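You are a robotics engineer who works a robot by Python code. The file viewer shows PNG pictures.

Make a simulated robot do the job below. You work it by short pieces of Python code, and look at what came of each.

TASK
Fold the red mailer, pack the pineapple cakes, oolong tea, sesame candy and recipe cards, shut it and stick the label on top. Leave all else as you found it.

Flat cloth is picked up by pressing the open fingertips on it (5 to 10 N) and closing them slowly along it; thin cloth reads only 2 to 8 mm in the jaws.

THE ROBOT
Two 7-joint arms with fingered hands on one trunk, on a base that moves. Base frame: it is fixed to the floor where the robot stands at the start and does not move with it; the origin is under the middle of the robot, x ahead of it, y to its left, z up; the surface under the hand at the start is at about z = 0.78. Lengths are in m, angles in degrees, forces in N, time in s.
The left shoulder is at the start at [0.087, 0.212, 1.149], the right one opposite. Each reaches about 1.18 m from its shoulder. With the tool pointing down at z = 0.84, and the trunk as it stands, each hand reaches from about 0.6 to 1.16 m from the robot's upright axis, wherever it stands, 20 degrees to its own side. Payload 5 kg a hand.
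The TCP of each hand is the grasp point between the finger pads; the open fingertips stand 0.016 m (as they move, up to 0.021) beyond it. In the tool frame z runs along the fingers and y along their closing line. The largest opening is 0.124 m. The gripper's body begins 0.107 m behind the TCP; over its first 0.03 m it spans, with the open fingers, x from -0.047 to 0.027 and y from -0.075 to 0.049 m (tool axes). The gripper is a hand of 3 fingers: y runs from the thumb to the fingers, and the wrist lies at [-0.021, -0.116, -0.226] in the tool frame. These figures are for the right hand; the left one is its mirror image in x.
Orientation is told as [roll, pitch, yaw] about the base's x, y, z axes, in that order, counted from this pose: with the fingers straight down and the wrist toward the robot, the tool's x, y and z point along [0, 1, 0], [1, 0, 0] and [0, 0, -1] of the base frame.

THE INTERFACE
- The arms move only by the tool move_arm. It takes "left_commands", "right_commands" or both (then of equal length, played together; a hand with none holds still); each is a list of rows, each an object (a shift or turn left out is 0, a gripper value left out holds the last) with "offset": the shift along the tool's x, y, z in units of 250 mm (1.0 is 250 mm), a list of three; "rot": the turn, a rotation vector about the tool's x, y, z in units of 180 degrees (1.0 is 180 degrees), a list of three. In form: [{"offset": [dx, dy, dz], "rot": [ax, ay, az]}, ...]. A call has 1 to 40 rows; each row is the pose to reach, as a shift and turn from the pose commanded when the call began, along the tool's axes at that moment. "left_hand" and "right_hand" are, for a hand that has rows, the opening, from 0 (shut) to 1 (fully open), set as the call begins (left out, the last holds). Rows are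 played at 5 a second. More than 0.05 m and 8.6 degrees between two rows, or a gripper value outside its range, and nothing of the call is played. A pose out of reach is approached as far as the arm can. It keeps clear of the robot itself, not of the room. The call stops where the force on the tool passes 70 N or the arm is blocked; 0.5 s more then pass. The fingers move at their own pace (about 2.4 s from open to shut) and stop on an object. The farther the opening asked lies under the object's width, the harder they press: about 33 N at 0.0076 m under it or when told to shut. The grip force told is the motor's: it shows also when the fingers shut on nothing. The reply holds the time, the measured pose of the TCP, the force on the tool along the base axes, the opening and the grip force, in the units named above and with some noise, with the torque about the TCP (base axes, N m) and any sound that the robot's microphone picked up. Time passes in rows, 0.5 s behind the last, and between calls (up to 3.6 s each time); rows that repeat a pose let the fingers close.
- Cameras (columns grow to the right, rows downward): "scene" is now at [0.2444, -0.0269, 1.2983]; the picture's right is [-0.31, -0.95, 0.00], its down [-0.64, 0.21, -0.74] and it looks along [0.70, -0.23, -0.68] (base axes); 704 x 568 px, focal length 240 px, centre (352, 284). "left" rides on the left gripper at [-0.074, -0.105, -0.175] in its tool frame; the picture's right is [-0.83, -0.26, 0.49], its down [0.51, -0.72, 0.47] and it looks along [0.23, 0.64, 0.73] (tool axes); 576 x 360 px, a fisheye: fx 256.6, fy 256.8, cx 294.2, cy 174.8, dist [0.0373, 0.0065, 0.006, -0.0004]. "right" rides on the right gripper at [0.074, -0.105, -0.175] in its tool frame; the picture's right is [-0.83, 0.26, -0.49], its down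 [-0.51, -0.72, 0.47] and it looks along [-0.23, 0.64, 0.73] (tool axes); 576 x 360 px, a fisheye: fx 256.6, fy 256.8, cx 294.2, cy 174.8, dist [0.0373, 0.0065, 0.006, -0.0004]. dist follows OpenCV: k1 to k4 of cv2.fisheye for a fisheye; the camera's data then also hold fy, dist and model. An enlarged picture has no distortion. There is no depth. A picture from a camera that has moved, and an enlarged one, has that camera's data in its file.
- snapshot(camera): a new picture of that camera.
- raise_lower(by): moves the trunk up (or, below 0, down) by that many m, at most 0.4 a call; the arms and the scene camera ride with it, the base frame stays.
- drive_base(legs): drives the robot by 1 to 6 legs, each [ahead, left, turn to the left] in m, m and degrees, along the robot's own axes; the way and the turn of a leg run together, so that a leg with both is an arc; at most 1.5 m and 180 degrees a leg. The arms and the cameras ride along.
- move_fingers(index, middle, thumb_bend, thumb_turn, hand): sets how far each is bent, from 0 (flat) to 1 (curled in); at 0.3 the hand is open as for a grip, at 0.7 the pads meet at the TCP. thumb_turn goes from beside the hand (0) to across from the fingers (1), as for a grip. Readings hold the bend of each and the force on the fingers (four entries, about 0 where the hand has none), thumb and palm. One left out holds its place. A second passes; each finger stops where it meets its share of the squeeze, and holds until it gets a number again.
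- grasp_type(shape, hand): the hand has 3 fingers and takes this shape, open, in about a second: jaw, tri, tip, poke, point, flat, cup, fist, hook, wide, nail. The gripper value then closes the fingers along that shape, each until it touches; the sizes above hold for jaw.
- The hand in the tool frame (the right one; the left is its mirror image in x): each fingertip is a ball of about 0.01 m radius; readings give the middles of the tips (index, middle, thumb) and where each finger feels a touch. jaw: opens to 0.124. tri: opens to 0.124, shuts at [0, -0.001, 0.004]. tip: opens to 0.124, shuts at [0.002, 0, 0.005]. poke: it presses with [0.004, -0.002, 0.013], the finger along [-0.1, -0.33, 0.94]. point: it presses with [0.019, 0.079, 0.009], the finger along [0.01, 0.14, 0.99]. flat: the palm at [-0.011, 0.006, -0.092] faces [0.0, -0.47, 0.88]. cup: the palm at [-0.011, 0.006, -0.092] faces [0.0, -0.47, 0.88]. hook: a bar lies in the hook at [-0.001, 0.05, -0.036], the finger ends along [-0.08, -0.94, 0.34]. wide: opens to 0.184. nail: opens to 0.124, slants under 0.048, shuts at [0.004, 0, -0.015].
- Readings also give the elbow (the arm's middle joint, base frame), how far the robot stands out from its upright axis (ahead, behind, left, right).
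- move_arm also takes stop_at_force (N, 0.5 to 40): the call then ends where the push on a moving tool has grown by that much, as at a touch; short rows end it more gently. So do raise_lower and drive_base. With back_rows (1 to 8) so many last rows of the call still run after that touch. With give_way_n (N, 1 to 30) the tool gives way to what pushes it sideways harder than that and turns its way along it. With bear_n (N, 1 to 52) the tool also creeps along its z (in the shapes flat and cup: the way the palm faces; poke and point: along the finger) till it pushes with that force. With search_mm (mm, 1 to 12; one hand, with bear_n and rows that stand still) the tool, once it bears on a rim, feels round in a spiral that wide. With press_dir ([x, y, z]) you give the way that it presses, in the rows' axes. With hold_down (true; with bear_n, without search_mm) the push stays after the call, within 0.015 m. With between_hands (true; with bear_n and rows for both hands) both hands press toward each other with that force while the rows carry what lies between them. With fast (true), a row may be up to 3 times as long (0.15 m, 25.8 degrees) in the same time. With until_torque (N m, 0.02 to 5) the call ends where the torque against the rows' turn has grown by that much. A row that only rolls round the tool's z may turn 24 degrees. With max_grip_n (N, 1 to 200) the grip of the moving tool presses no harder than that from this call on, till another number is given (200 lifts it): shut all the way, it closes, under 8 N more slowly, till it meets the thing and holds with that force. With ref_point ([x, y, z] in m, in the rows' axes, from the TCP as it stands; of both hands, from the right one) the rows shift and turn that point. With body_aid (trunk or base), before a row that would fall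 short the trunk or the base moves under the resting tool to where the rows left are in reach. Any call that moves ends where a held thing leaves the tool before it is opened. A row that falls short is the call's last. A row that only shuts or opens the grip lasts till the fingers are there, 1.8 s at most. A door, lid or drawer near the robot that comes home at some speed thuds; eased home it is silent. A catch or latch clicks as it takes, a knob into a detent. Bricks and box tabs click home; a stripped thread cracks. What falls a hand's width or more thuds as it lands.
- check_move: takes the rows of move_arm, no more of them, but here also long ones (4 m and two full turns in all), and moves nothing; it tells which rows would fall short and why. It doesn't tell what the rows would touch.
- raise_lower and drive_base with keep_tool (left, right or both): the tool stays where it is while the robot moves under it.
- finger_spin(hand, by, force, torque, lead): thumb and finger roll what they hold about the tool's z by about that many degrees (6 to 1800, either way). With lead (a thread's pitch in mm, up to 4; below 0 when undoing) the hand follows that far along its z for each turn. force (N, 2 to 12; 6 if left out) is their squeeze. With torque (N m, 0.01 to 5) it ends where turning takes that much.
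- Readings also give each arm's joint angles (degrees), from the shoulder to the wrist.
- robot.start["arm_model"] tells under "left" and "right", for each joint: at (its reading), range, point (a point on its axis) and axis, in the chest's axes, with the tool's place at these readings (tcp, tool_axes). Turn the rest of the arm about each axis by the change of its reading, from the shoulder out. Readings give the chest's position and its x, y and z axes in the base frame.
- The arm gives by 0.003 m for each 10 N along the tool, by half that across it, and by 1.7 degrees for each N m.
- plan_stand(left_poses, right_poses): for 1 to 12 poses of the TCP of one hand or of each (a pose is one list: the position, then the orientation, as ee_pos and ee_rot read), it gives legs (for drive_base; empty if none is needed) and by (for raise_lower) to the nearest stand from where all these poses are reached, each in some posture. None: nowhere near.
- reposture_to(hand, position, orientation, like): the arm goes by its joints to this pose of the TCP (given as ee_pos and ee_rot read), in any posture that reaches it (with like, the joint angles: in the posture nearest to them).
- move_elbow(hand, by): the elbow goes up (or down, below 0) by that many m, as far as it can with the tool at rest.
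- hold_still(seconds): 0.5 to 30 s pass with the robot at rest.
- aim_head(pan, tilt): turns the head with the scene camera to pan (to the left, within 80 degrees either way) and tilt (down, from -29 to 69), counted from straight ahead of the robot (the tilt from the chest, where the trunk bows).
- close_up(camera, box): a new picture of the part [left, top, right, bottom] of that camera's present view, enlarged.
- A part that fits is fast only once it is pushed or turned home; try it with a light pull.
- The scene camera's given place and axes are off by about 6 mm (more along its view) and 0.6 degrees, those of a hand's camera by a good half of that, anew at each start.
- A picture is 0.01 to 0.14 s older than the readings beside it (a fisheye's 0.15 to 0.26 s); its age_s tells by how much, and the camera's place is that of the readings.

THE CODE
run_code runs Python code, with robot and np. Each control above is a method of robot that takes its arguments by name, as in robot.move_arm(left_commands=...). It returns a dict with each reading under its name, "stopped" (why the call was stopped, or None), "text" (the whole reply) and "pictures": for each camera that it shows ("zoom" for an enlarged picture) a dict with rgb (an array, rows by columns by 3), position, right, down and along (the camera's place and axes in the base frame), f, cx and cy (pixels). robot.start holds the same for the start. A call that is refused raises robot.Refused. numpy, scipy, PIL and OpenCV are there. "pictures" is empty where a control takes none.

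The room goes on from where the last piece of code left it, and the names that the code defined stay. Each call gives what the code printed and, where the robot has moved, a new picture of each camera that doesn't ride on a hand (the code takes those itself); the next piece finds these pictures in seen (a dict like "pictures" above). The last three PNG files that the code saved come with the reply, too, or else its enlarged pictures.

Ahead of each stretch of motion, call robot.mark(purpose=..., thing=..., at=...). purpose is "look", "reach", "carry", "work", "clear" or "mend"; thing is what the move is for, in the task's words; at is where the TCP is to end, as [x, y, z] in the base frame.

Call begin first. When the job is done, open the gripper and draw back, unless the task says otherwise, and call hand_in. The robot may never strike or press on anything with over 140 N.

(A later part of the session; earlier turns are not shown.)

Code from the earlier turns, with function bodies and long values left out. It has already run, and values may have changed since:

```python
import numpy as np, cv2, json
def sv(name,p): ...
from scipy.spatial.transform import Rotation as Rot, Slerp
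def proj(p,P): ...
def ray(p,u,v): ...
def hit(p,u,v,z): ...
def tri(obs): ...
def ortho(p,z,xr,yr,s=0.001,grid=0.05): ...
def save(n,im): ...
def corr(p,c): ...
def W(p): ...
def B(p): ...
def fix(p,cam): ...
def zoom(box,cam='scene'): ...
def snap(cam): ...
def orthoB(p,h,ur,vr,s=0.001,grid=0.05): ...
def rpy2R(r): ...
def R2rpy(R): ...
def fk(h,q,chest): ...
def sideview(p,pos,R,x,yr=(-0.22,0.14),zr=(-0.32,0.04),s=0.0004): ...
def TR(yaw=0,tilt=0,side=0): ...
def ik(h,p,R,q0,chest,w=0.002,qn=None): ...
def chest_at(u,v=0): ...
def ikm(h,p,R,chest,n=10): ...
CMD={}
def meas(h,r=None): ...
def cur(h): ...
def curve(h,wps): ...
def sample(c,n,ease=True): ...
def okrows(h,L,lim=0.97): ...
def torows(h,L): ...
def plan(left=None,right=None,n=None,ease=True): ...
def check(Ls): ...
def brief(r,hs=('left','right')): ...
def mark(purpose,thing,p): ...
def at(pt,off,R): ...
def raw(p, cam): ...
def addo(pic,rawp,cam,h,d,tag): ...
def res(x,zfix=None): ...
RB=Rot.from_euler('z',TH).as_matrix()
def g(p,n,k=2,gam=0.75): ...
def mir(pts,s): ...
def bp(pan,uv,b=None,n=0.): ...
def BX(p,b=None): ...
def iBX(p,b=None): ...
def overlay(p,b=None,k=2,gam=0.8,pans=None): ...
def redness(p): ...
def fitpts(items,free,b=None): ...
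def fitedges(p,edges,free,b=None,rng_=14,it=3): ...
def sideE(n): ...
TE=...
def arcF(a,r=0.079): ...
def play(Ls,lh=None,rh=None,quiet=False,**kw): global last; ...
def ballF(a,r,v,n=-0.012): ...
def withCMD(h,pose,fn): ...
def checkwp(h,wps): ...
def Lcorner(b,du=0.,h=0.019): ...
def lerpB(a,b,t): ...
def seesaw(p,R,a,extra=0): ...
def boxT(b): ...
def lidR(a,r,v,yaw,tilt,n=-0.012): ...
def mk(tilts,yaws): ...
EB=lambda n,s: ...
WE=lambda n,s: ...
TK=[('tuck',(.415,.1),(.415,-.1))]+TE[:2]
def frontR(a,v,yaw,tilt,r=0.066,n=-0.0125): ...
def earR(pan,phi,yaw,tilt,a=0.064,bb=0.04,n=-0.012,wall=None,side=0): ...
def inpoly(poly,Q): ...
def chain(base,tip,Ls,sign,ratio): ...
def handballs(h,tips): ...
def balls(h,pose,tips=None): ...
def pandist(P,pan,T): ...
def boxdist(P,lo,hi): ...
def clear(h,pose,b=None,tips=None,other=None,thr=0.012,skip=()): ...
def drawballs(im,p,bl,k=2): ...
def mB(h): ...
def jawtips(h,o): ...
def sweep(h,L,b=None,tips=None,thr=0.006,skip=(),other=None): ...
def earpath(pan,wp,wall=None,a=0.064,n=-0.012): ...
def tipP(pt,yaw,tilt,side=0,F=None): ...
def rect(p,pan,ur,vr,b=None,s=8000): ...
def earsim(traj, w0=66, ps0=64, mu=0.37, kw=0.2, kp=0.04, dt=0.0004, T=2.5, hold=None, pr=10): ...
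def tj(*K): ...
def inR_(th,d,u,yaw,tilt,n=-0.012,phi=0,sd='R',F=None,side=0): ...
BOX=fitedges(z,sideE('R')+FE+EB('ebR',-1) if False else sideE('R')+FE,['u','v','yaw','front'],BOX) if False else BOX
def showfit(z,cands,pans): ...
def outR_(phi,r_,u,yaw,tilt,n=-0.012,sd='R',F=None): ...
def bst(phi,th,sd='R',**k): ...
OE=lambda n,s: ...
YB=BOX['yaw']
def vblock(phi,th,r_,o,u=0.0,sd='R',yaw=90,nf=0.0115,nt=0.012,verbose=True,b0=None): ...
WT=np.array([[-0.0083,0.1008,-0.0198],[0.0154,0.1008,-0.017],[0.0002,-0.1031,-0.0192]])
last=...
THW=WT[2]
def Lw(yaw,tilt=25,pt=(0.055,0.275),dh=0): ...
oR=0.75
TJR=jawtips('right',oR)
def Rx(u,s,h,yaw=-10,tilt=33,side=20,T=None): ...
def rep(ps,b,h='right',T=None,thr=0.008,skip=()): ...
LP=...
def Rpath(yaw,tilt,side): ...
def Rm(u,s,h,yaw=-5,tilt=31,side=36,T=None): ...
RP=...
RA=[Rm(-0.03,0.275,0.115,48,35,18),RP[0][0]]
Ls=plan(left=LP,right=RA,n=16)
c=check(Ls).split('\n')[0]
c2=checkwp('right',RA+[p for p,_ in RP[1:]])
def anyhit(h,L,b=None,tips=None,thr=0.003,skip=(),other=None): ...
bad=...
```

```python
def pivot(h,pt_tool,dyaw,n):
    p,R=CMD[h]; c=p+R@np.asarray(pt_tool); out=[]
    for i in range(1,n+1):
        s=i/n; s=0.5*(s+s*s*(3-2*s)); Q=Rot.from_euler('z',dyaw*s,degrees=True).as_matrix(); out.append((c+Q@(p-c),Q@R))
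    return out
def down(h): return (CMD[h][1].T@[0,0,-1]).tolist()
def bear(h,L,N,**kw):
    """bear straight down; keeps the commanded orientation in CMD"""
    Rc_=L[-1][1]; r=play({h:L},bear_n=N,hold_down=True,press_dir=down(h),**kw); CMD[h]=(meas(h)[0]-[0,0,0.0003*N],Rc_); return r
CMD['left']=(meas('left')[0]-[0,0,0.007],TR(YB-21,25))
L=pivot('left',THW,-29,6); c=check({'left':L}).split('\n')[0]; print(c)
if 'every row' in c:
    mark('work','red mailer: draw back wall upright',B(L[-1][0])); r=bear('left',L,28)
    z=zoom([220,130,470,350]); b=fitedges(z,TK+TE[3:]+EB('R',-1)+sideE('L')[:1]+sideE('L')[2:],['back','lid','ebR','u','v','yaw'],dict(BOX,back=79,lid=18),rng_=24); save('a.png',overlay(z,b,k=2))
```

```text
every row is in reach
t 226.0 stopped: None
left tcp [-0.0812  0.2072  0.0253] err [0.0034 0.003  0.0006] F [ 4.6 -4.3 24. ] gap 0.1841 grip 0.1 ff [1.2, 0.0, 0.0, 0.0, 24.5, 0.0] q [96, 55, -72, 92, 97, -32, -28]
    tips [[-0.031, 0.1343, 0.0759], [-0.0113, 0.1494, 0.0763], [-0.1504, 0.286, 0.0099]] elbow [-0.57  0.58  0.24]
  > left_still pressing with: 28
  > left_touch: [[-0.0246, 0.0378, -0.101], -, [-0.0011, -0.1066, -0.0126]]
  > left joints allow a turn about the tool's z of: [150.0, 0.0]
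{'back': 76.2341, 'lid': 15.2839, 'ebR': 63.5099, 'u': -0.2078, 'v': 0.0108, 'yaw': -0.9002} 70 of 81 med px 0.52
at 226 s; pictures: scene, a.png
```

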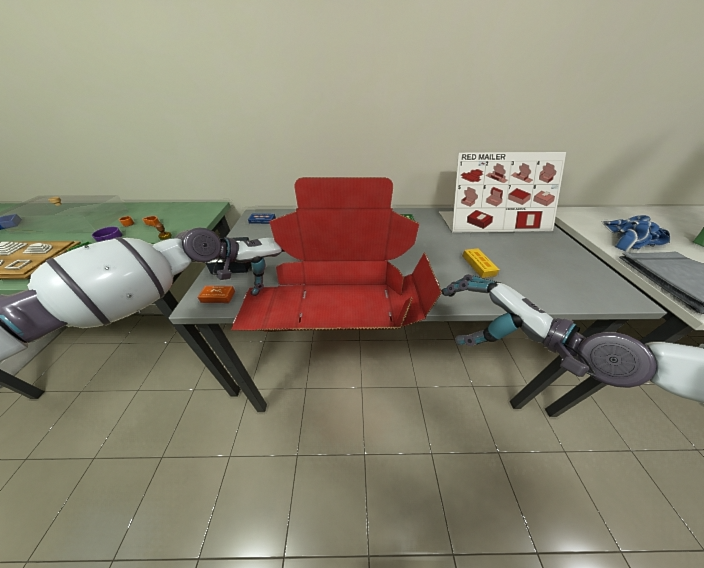

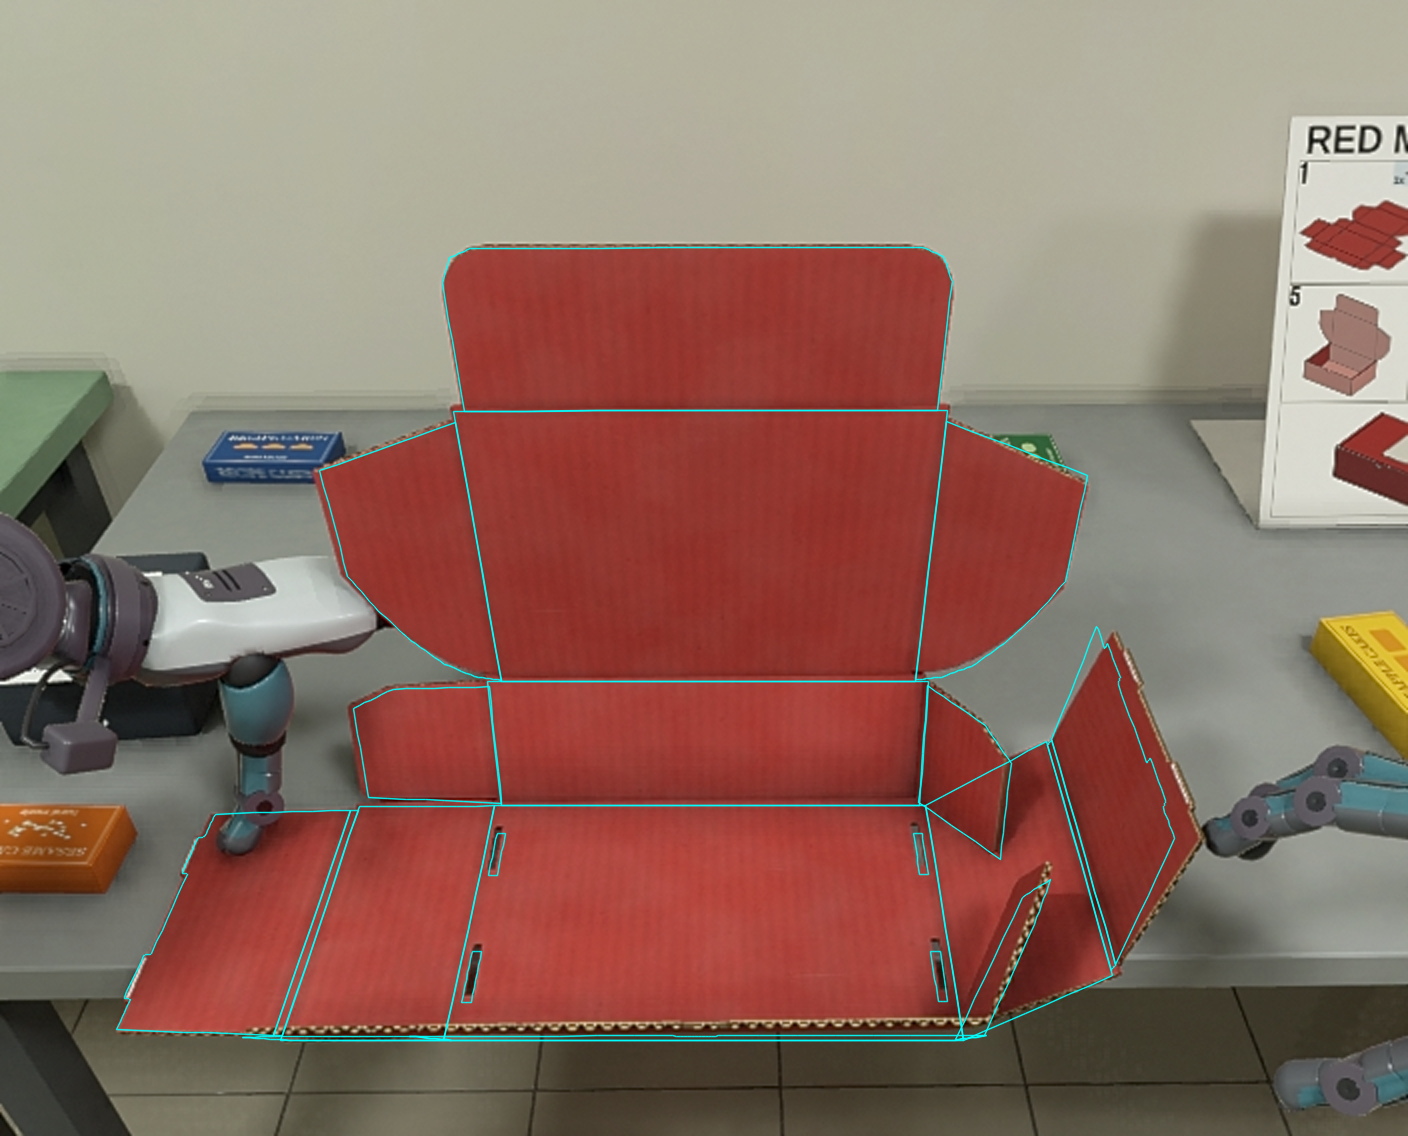

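```python
BOX.update(u=-0.2052,v=0.0108,yaw=-0.9,back=78.,lid=15.,ebR=64.)
RP=[Rm(-0.053,0.215,0.104,3),Rm(-0.054,0.17,0.108,-2),Rm(-0.052,0.134,0.108,tilt=32)]
Ls=plan(right=RP,n=8); c=check(Ls).split('\n')[0]; print(c); rep(RP[-1],bst(65,87))
if 'every row' in c:
    mark('work','red mailer: fold right side wall over the ears',RP[-1][0]); r=play(Ls)
    z=zoom([300,210,480,355]); save('a.png',overlay(z,bst(65,87),k=2,pans=['outR','inR','front','back'])); g(snap('left'),'b.png'); g(snap('right'),'c.png')
```

```text
every row is in reach
[[-0.06, -0.115, 0.12], [-0.052, -0.134, 0.108], [-0.153, -0.116, 0.058]] middletip-inR -2, indextip-inR 0
t 228.1 stopped: None
right tcp [-0.3158 -0.1097  0.0899] err [-0.0009  0.0002 -0.0012] F [ 1.3 -1.   0.6] gap 0.0938 grip 0.0 ff [0.7, 1.0, 0.0, 0.0, 0.0, 0.0] q [-35, 128, 29, 140, 149, 62, -24]
    tips [[-0.2685, -0.1034, 0.1209], [-0.2614, -0.1254, 0.1091], [-0.3619, -0.1029, 0.0569]] elbow [-0.55 -0.58  0.45]
  > left_still pressing with: 28
  > left_touch: [[-0.0264, 0.0374, -0.101], -, [-0.0006, -0.1063, -0.0125]]
  > right_touch: [[0.0089, 0.0523, 0.0122], [-0.0098, 0.0567, 0.0154], -]
  > right joints allow a turn about the tool's z of: [10.0, -300.0]
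at 228 s; pictures: scene, a.png, b.png, c.png
```

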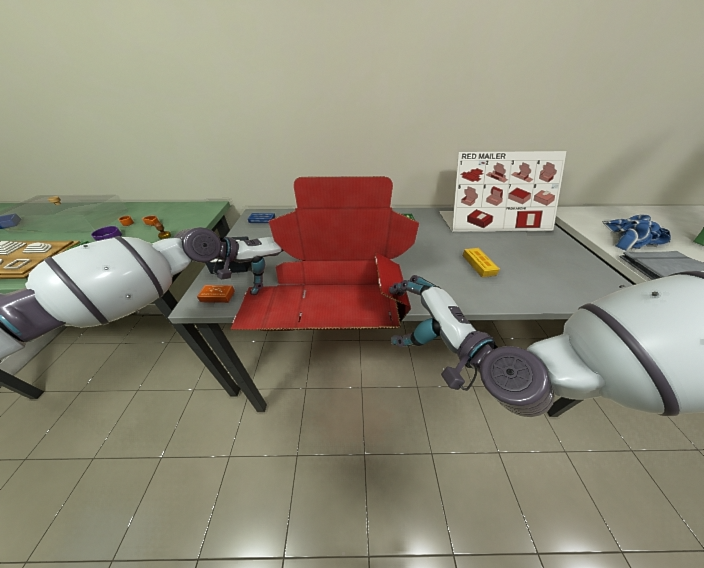

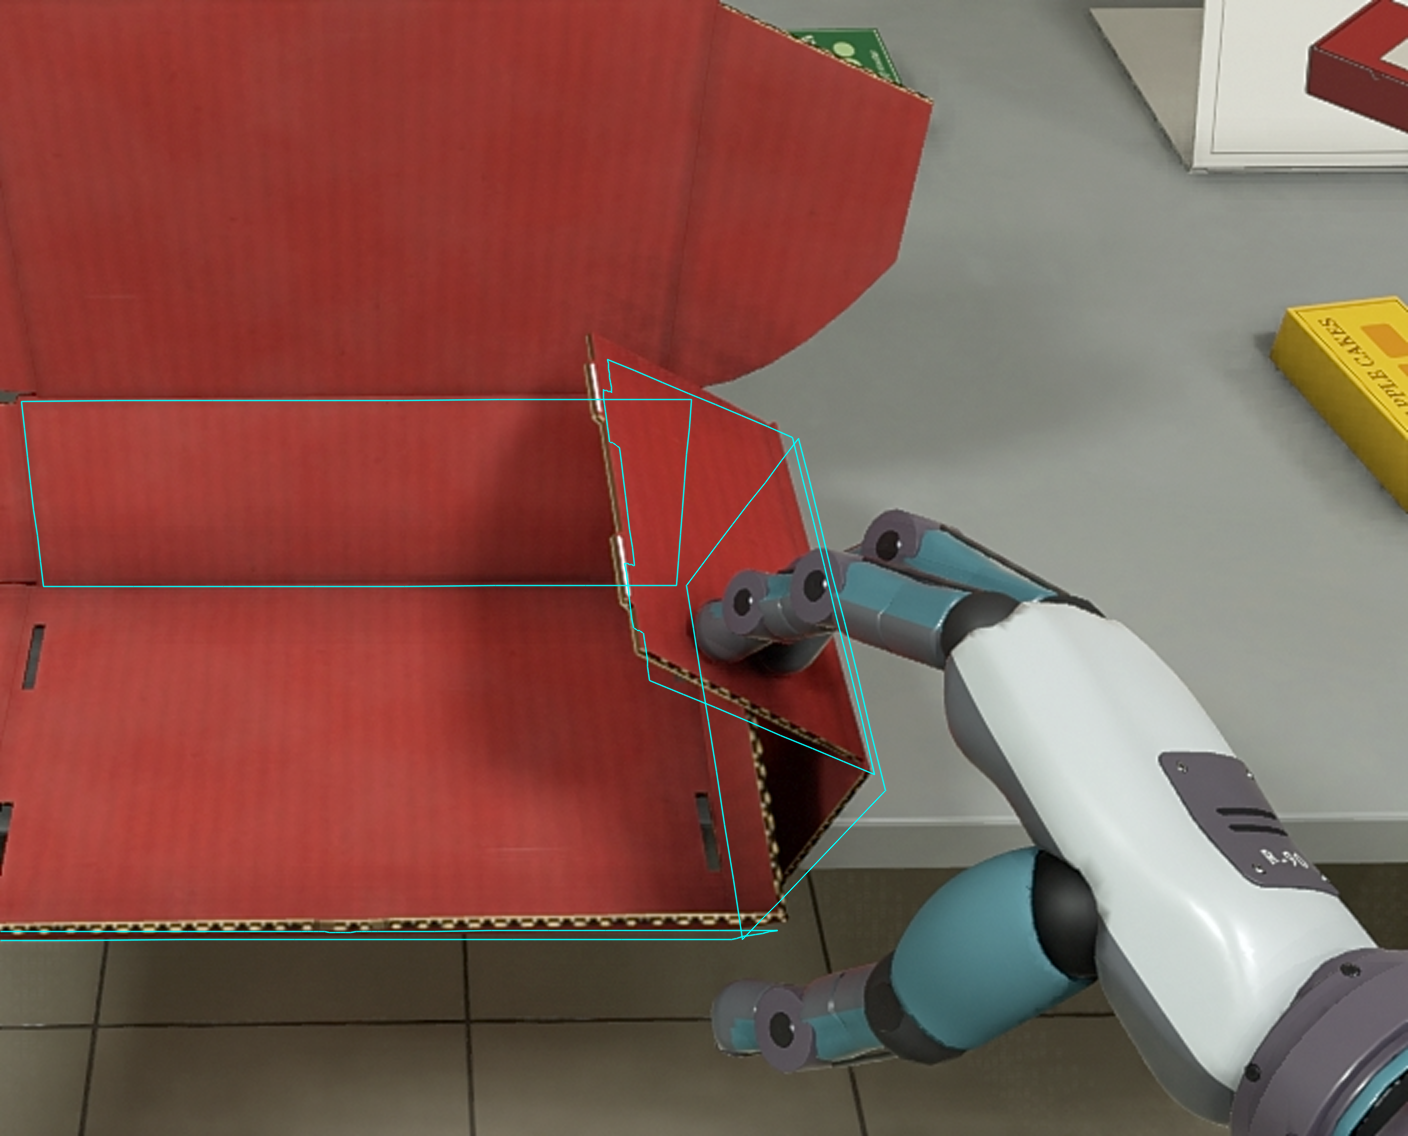

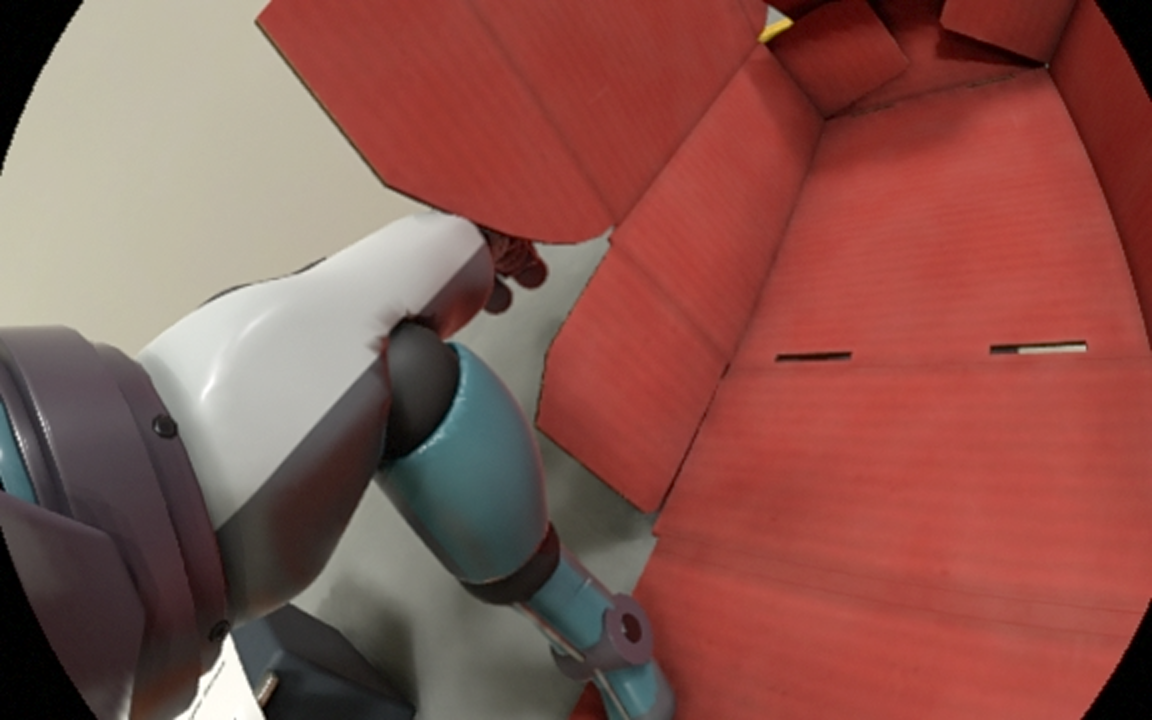

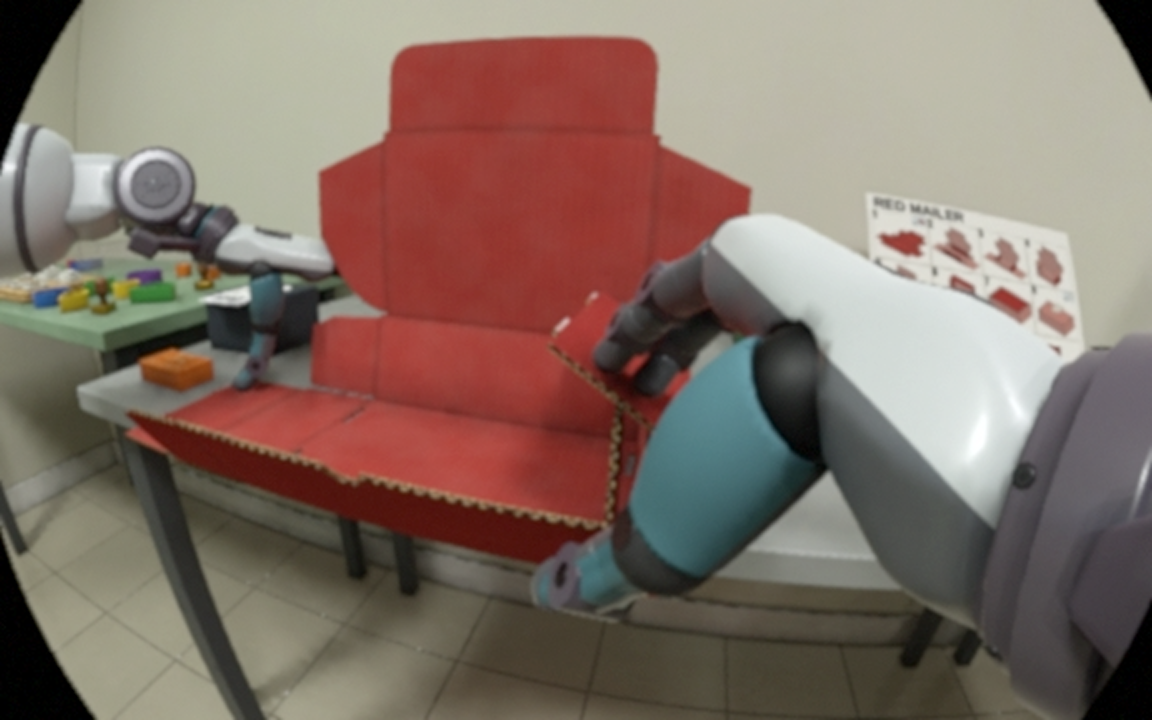

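```python
z=zoom([220,130,470,350])
b=fitedges(z,TK+TE[3:]+sideE('L')+[('outL',(-.0875,.15),(-.0875,.212))]+sideE('R')[:1],['back','lid','u','v','yaw'],dict(bst(70,80),u=-0.202,yaw=0.2),rng_=12)
BOX.update({k:b[k] for k in ('back','lid','u','v','yaw')})
RP=[Rm(-0.03,0.132,0.106,tilt=32),Rm(0.0,0.129,0.104,tilt=27)]
rep(RP[-1],bst(70,86,front=87))
Ls=plan(right=RP,n=6); c=check(Ls).split('\n')[0]; print(c)
L=pivot('left',THW,-8,3)
if 'every row' in c:
    mark('work','red mailer: stand front and back wall upright',RP[-1][0]); r=play(Ls); r=bear('left',L,28)
    z=zoom([300,210,480,355]); save('a.png',overlay(z,bst(70,86,front=87,back=85),k=2,pans=['outR','inR','front','back'])); g(zoom([330,0,576,150],'left'),'b.png')
```

```text
{'back': 77.6861, 'lid': 14.1301, 'u': -0.208, 'v': 0.0116, 'yaw': -0.9892} 66 of 81 med px 0.24
[[-0.007, -0.11, 0.117], [0.0, -0.129, 0.104], [-0.105, -0.111, 0.063]] thumbtip-front 2, middletip-inR -4, indextip-inR 0
every row is in reach
t 229.8 stopped: None
right tcp [-0.2679 -0.1062  0.0931] err [-0.0008 -0.0015  0.001 ] F [-2.9 -2.9  2.4] gap 0.0942 grip 0.1 ff [0.0, 2.9, 0.0, 0.1, 1.6, 0.1] q [-32, 130, 31, 134, 156, 54, -20]
    tips [[-0.2179, -0.1017, 0.1197], [-0.2138, -0.1205, 0.1073], [-0.3179, -0.1006, 0.0627]] elbow [-0.54 -0.57  0.48]
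  > left_still pressing with: 28
  > left_touch: [[-0.0264, 0.0369, -0.1001], -, [-0.0001, -0.1057, -0.0135]]
  > right_touch: [-, [-0.021, 0.0565, 0.0155], [-0.0014, -0.0489, 0.0051]]
  > right joints allow a turn about the tool's z of: [10.0, -310.0]
t 231.0 stopped: None
left tcp [-0.0942  0.1989  0.0254] err [-0.0016  0.0001  0.0085] F [ 1.1 -3.9 28.6] gap 0.1835 grip 0.1 ff [0.1, 0.0, 0.0, 0.0, 27.9, 2.3] q [94, 54, -68, 90, 105, -38, -40]
    tips [[-0.0537, 0.12, 0.0772], [-0.032, 0.1326, 0.0759], [-0.1498, 0.286, 0.0107]] elbow [-0.56  0.58  0.23]
  > left_still pressing with: 28
  > left_touch: [-, -, [0.0012, -0.105, -0.0121]]
  > right_touch: [-, [-0.0217, 0.0577, 0.0157], [0.0003, -0.0476, 0.0059]]
  > left joints allow a turn about the tool's z of: [140.0, -10.0]
at 231 s; pictures: scene, a.png, b.png
```

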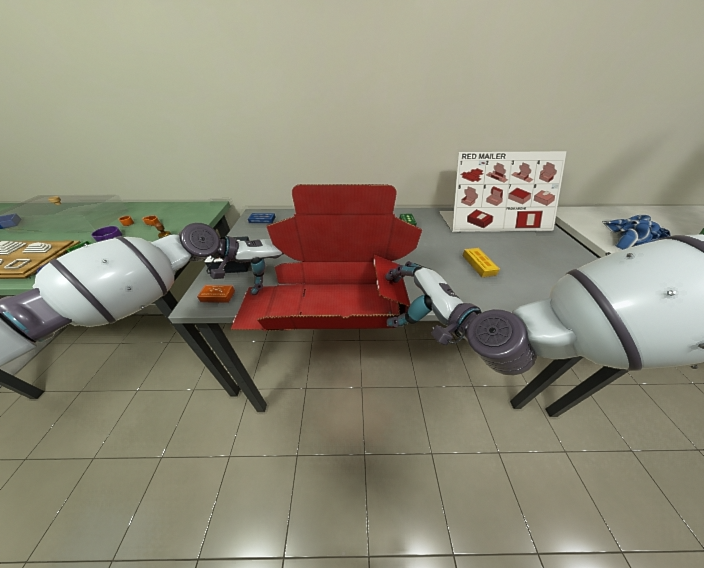

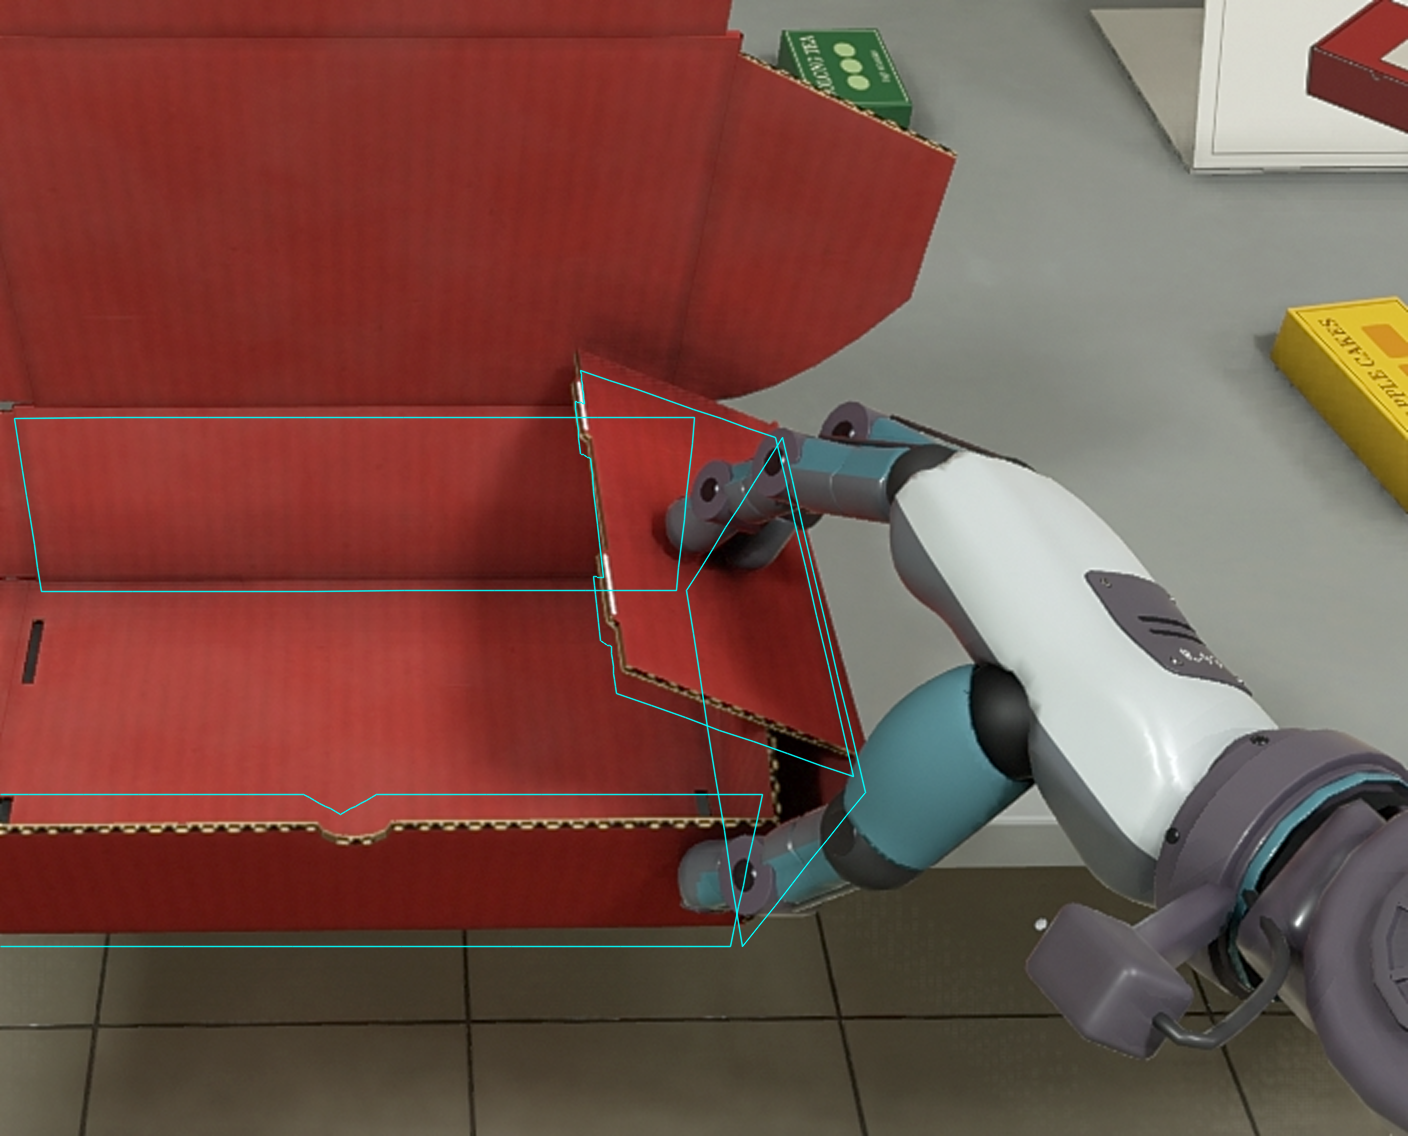

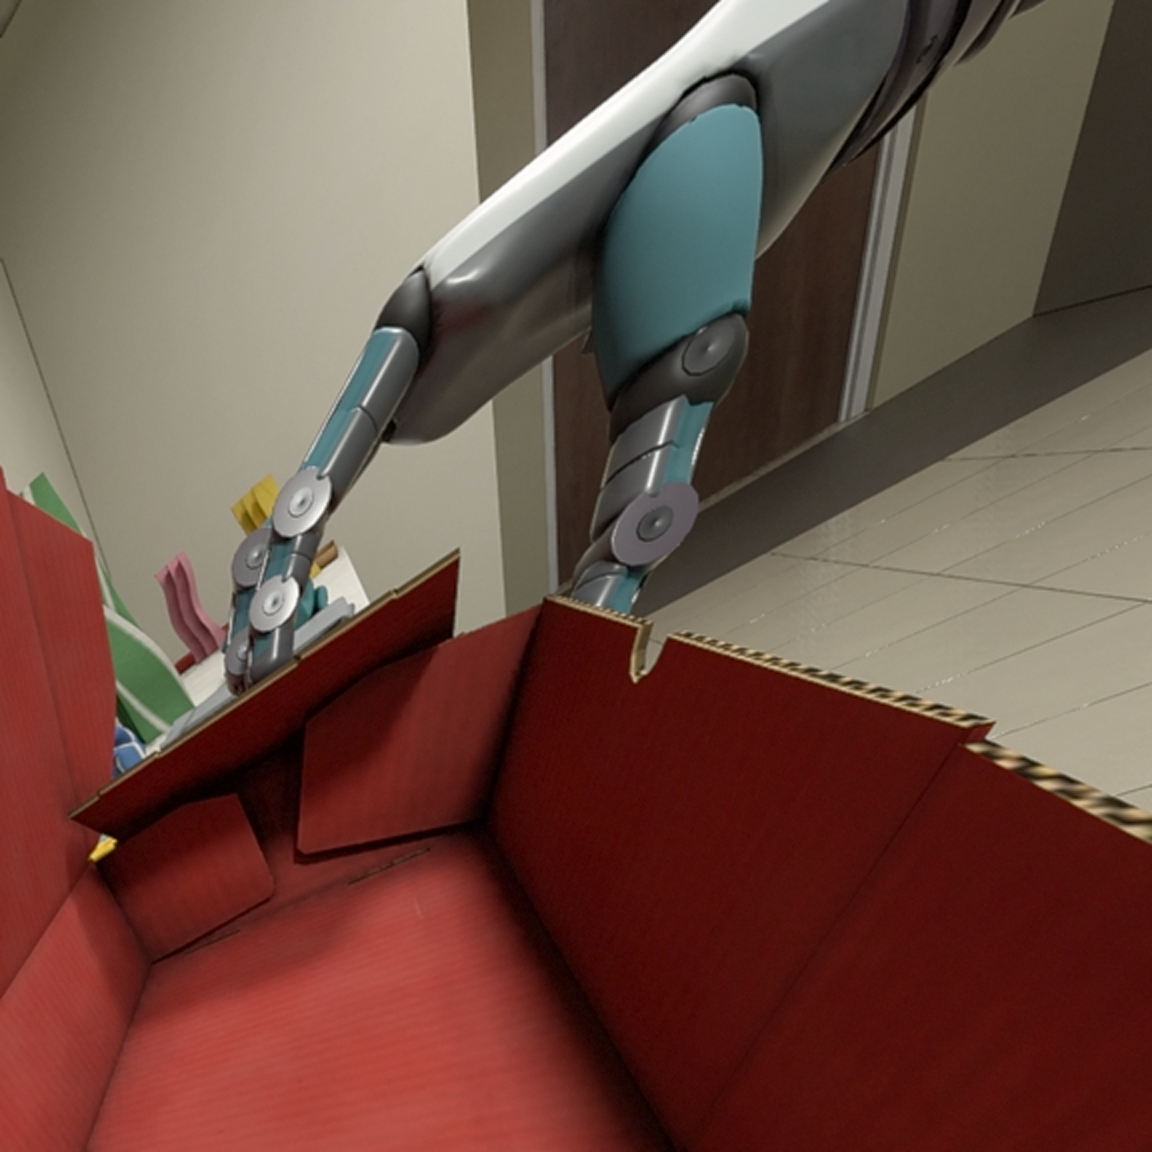

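```python
BOX.update(u=-0.2022,v=0.0108,yaw=0.2,back=85.,lid=14.,front=78.)
RP=[Rm(-0.001,0.125,0.098,tilt=25),Rm(0.003,0.119,0.0915,tilt=21,side=32)]
rep(RP[-1],bst(70,108,front=87,back=88),skip=('ebR','efR'))
Ls=plan(right=RP,n=6); c=check(Ls).split('\n')[0]; print(c)
if 'every row' in c:
    mark('work','red mailer: press right inner wall over the ears',RP[-1][0]); r=play(Ls,stop_at_force=12)
    z=zoom([300,210,480,355]); save('a.png',overlay(z,bst(70,108,front=87,back=87),k=2,pans=['outR','inR','front','back'])); g(zoom([330,0,576,150],'left'),'b.png')
```

```text
[[-0.001, -0.099, 0.104], [0.003, -0.119, 0.092], [-0.105, -0.098, 0.061]] thumbtip-front 2, middletip-inR -4
every row is in reach
t 232.8 stopped: None
right tcp [-0.2579 -0.0951  0.0906] err [-0.0017 -0.0007  0.0055] F [-1.7 -0.7  9.2] gap 0.0931 grip 0.0 ff [0.0, 9.6, 0.1, 0.0, 0.1, 0.1] q [-23, 145, 21, 133, 163, 55, -9]
    tips [[-0.2056, -0.0904, 0.1123], [-0.2018, -0.1103, 0.1018], [-0.3097, -0.0883, 0.0663]] elbow [-0.49 -0.48  0.56]
  > left_still pressing with: 28
  > left_touch: [-, -, [0.0001, -0.1051, -0.0136]]
  > right_touch: [-, [-0.0215, 0.0572, 0.0153], -]
  > right joints allow a turn about the tool's z of: [0.0, -330.0]
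at 233 s; pictures: scene, a.png, b.png
```

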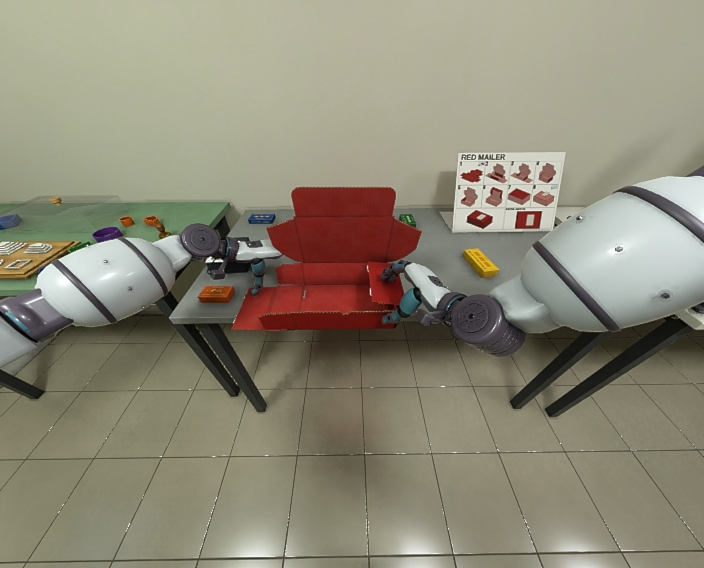

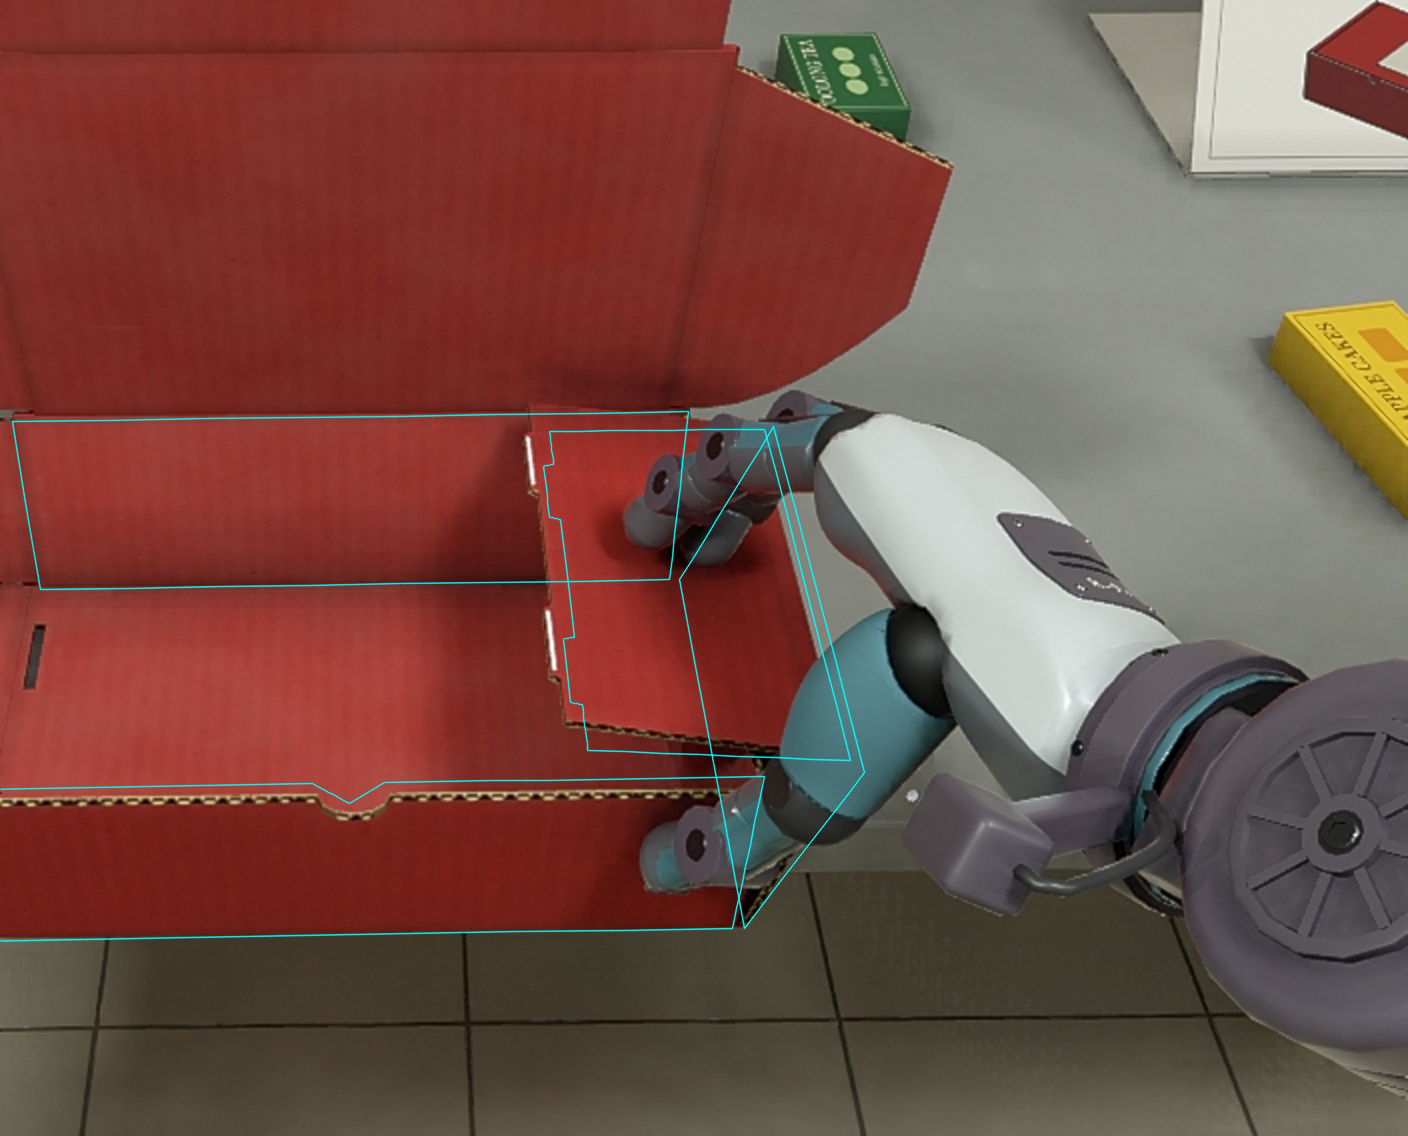

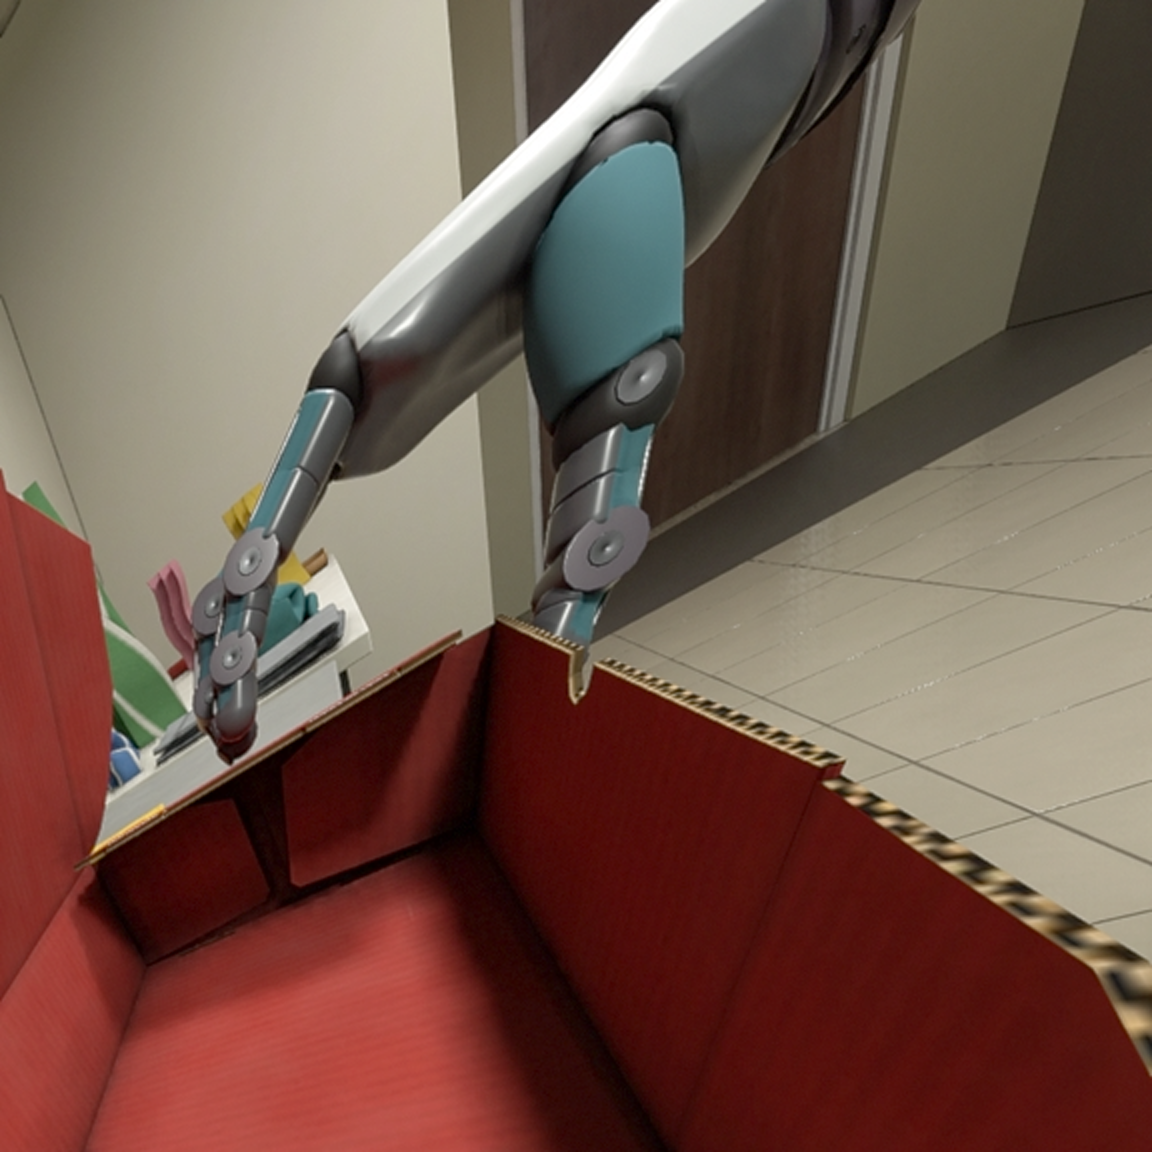

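```python
zl=zoom([330,0,576,150],'left'); z=zoom([300,210,480,355])
h2=lambda x,y:((x+0.5)/2-0.5,(y+0.5)/2-0.5)
it=[(zl,'efR',(-0.1535,-0.2085),h2(284,764)),(zl,'efR',(-0.0965,-0.2085),h2(291,884)),(zl,'ebR',(0.1535,-0.2085),h2(232,800)),(zl,'ebR',(0.0965,-0.2085),h2(270,892)),
 (zl,'inR',(-0.0807,-0.3013),h2(461,637)),(zl,'inR',(0.0807,-0.3013),h2(80,864)),(zl,'front',(-0.1693,-0.128),h2(497,622)),(zl,'front',(-0.1693,0.128),h2(828,765)),(zl,'base',(-0.0875,-0.1275),h2(474,830)),(zl,'base',(0.0875,-0.1275),h2(147,965)),
 (z,'inR',(-0.0807,-0.3013),h2(567,724)),(z,'inR',(0.0807,-0.3013),h2(528,405)),(z,'back',(0.17,0.128),h2(12,412)),(z,'base',(0.0631,0.127),h2(33,626)),(z,'base',(0.0287,0.122),h2(35,688))]
b=fitpts(it,['u','v','yaw','front','back','efR','ebR','outR','inR'],dict(bst(75,96),front=83,efR=88,ebR=85))
save('a.png',overlay(zl,b,k=2,gam=0.55,pans=['efR','ebR','inR','front','back','base','outR']))
print(np.round(iBX(bp('efR',(-0.1655,-0.1835),b)),4),np.round(iBX(bp('ebR',(0.1655,-0.1835),b)),4),np.round(iBX(bp('inR',(0,-0.2195),b)),4),np.round(iBX(bp('inR',(0,-0.3013),b)),4))
g(zoom([395,285,425,315]),'b.png')
```

```text
{'u': -0.2009, 'v': 0.0109, 'yaw': 0.1442, 'front': 82.5162, 'back': 86.8119, 'efR': 101.1456, 'ebR': 89.2344, 'outR': 75.6414, 'inR': 19.7658} res mm [0.6 2.8 0.3 2.  0.5 3.  1.5 4.3 3.3 2.6 0.4 1.3 2.3 1.1 0.9]
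[-0.042  -0.1166  0.0865] [ 0.0371 -0.1282  0.083 ] [ 0.0012 -0.1485  0.0845] [ 0.0013 -0.0675  0.0956]
at 233 s; pictures: a.png, b.png
```

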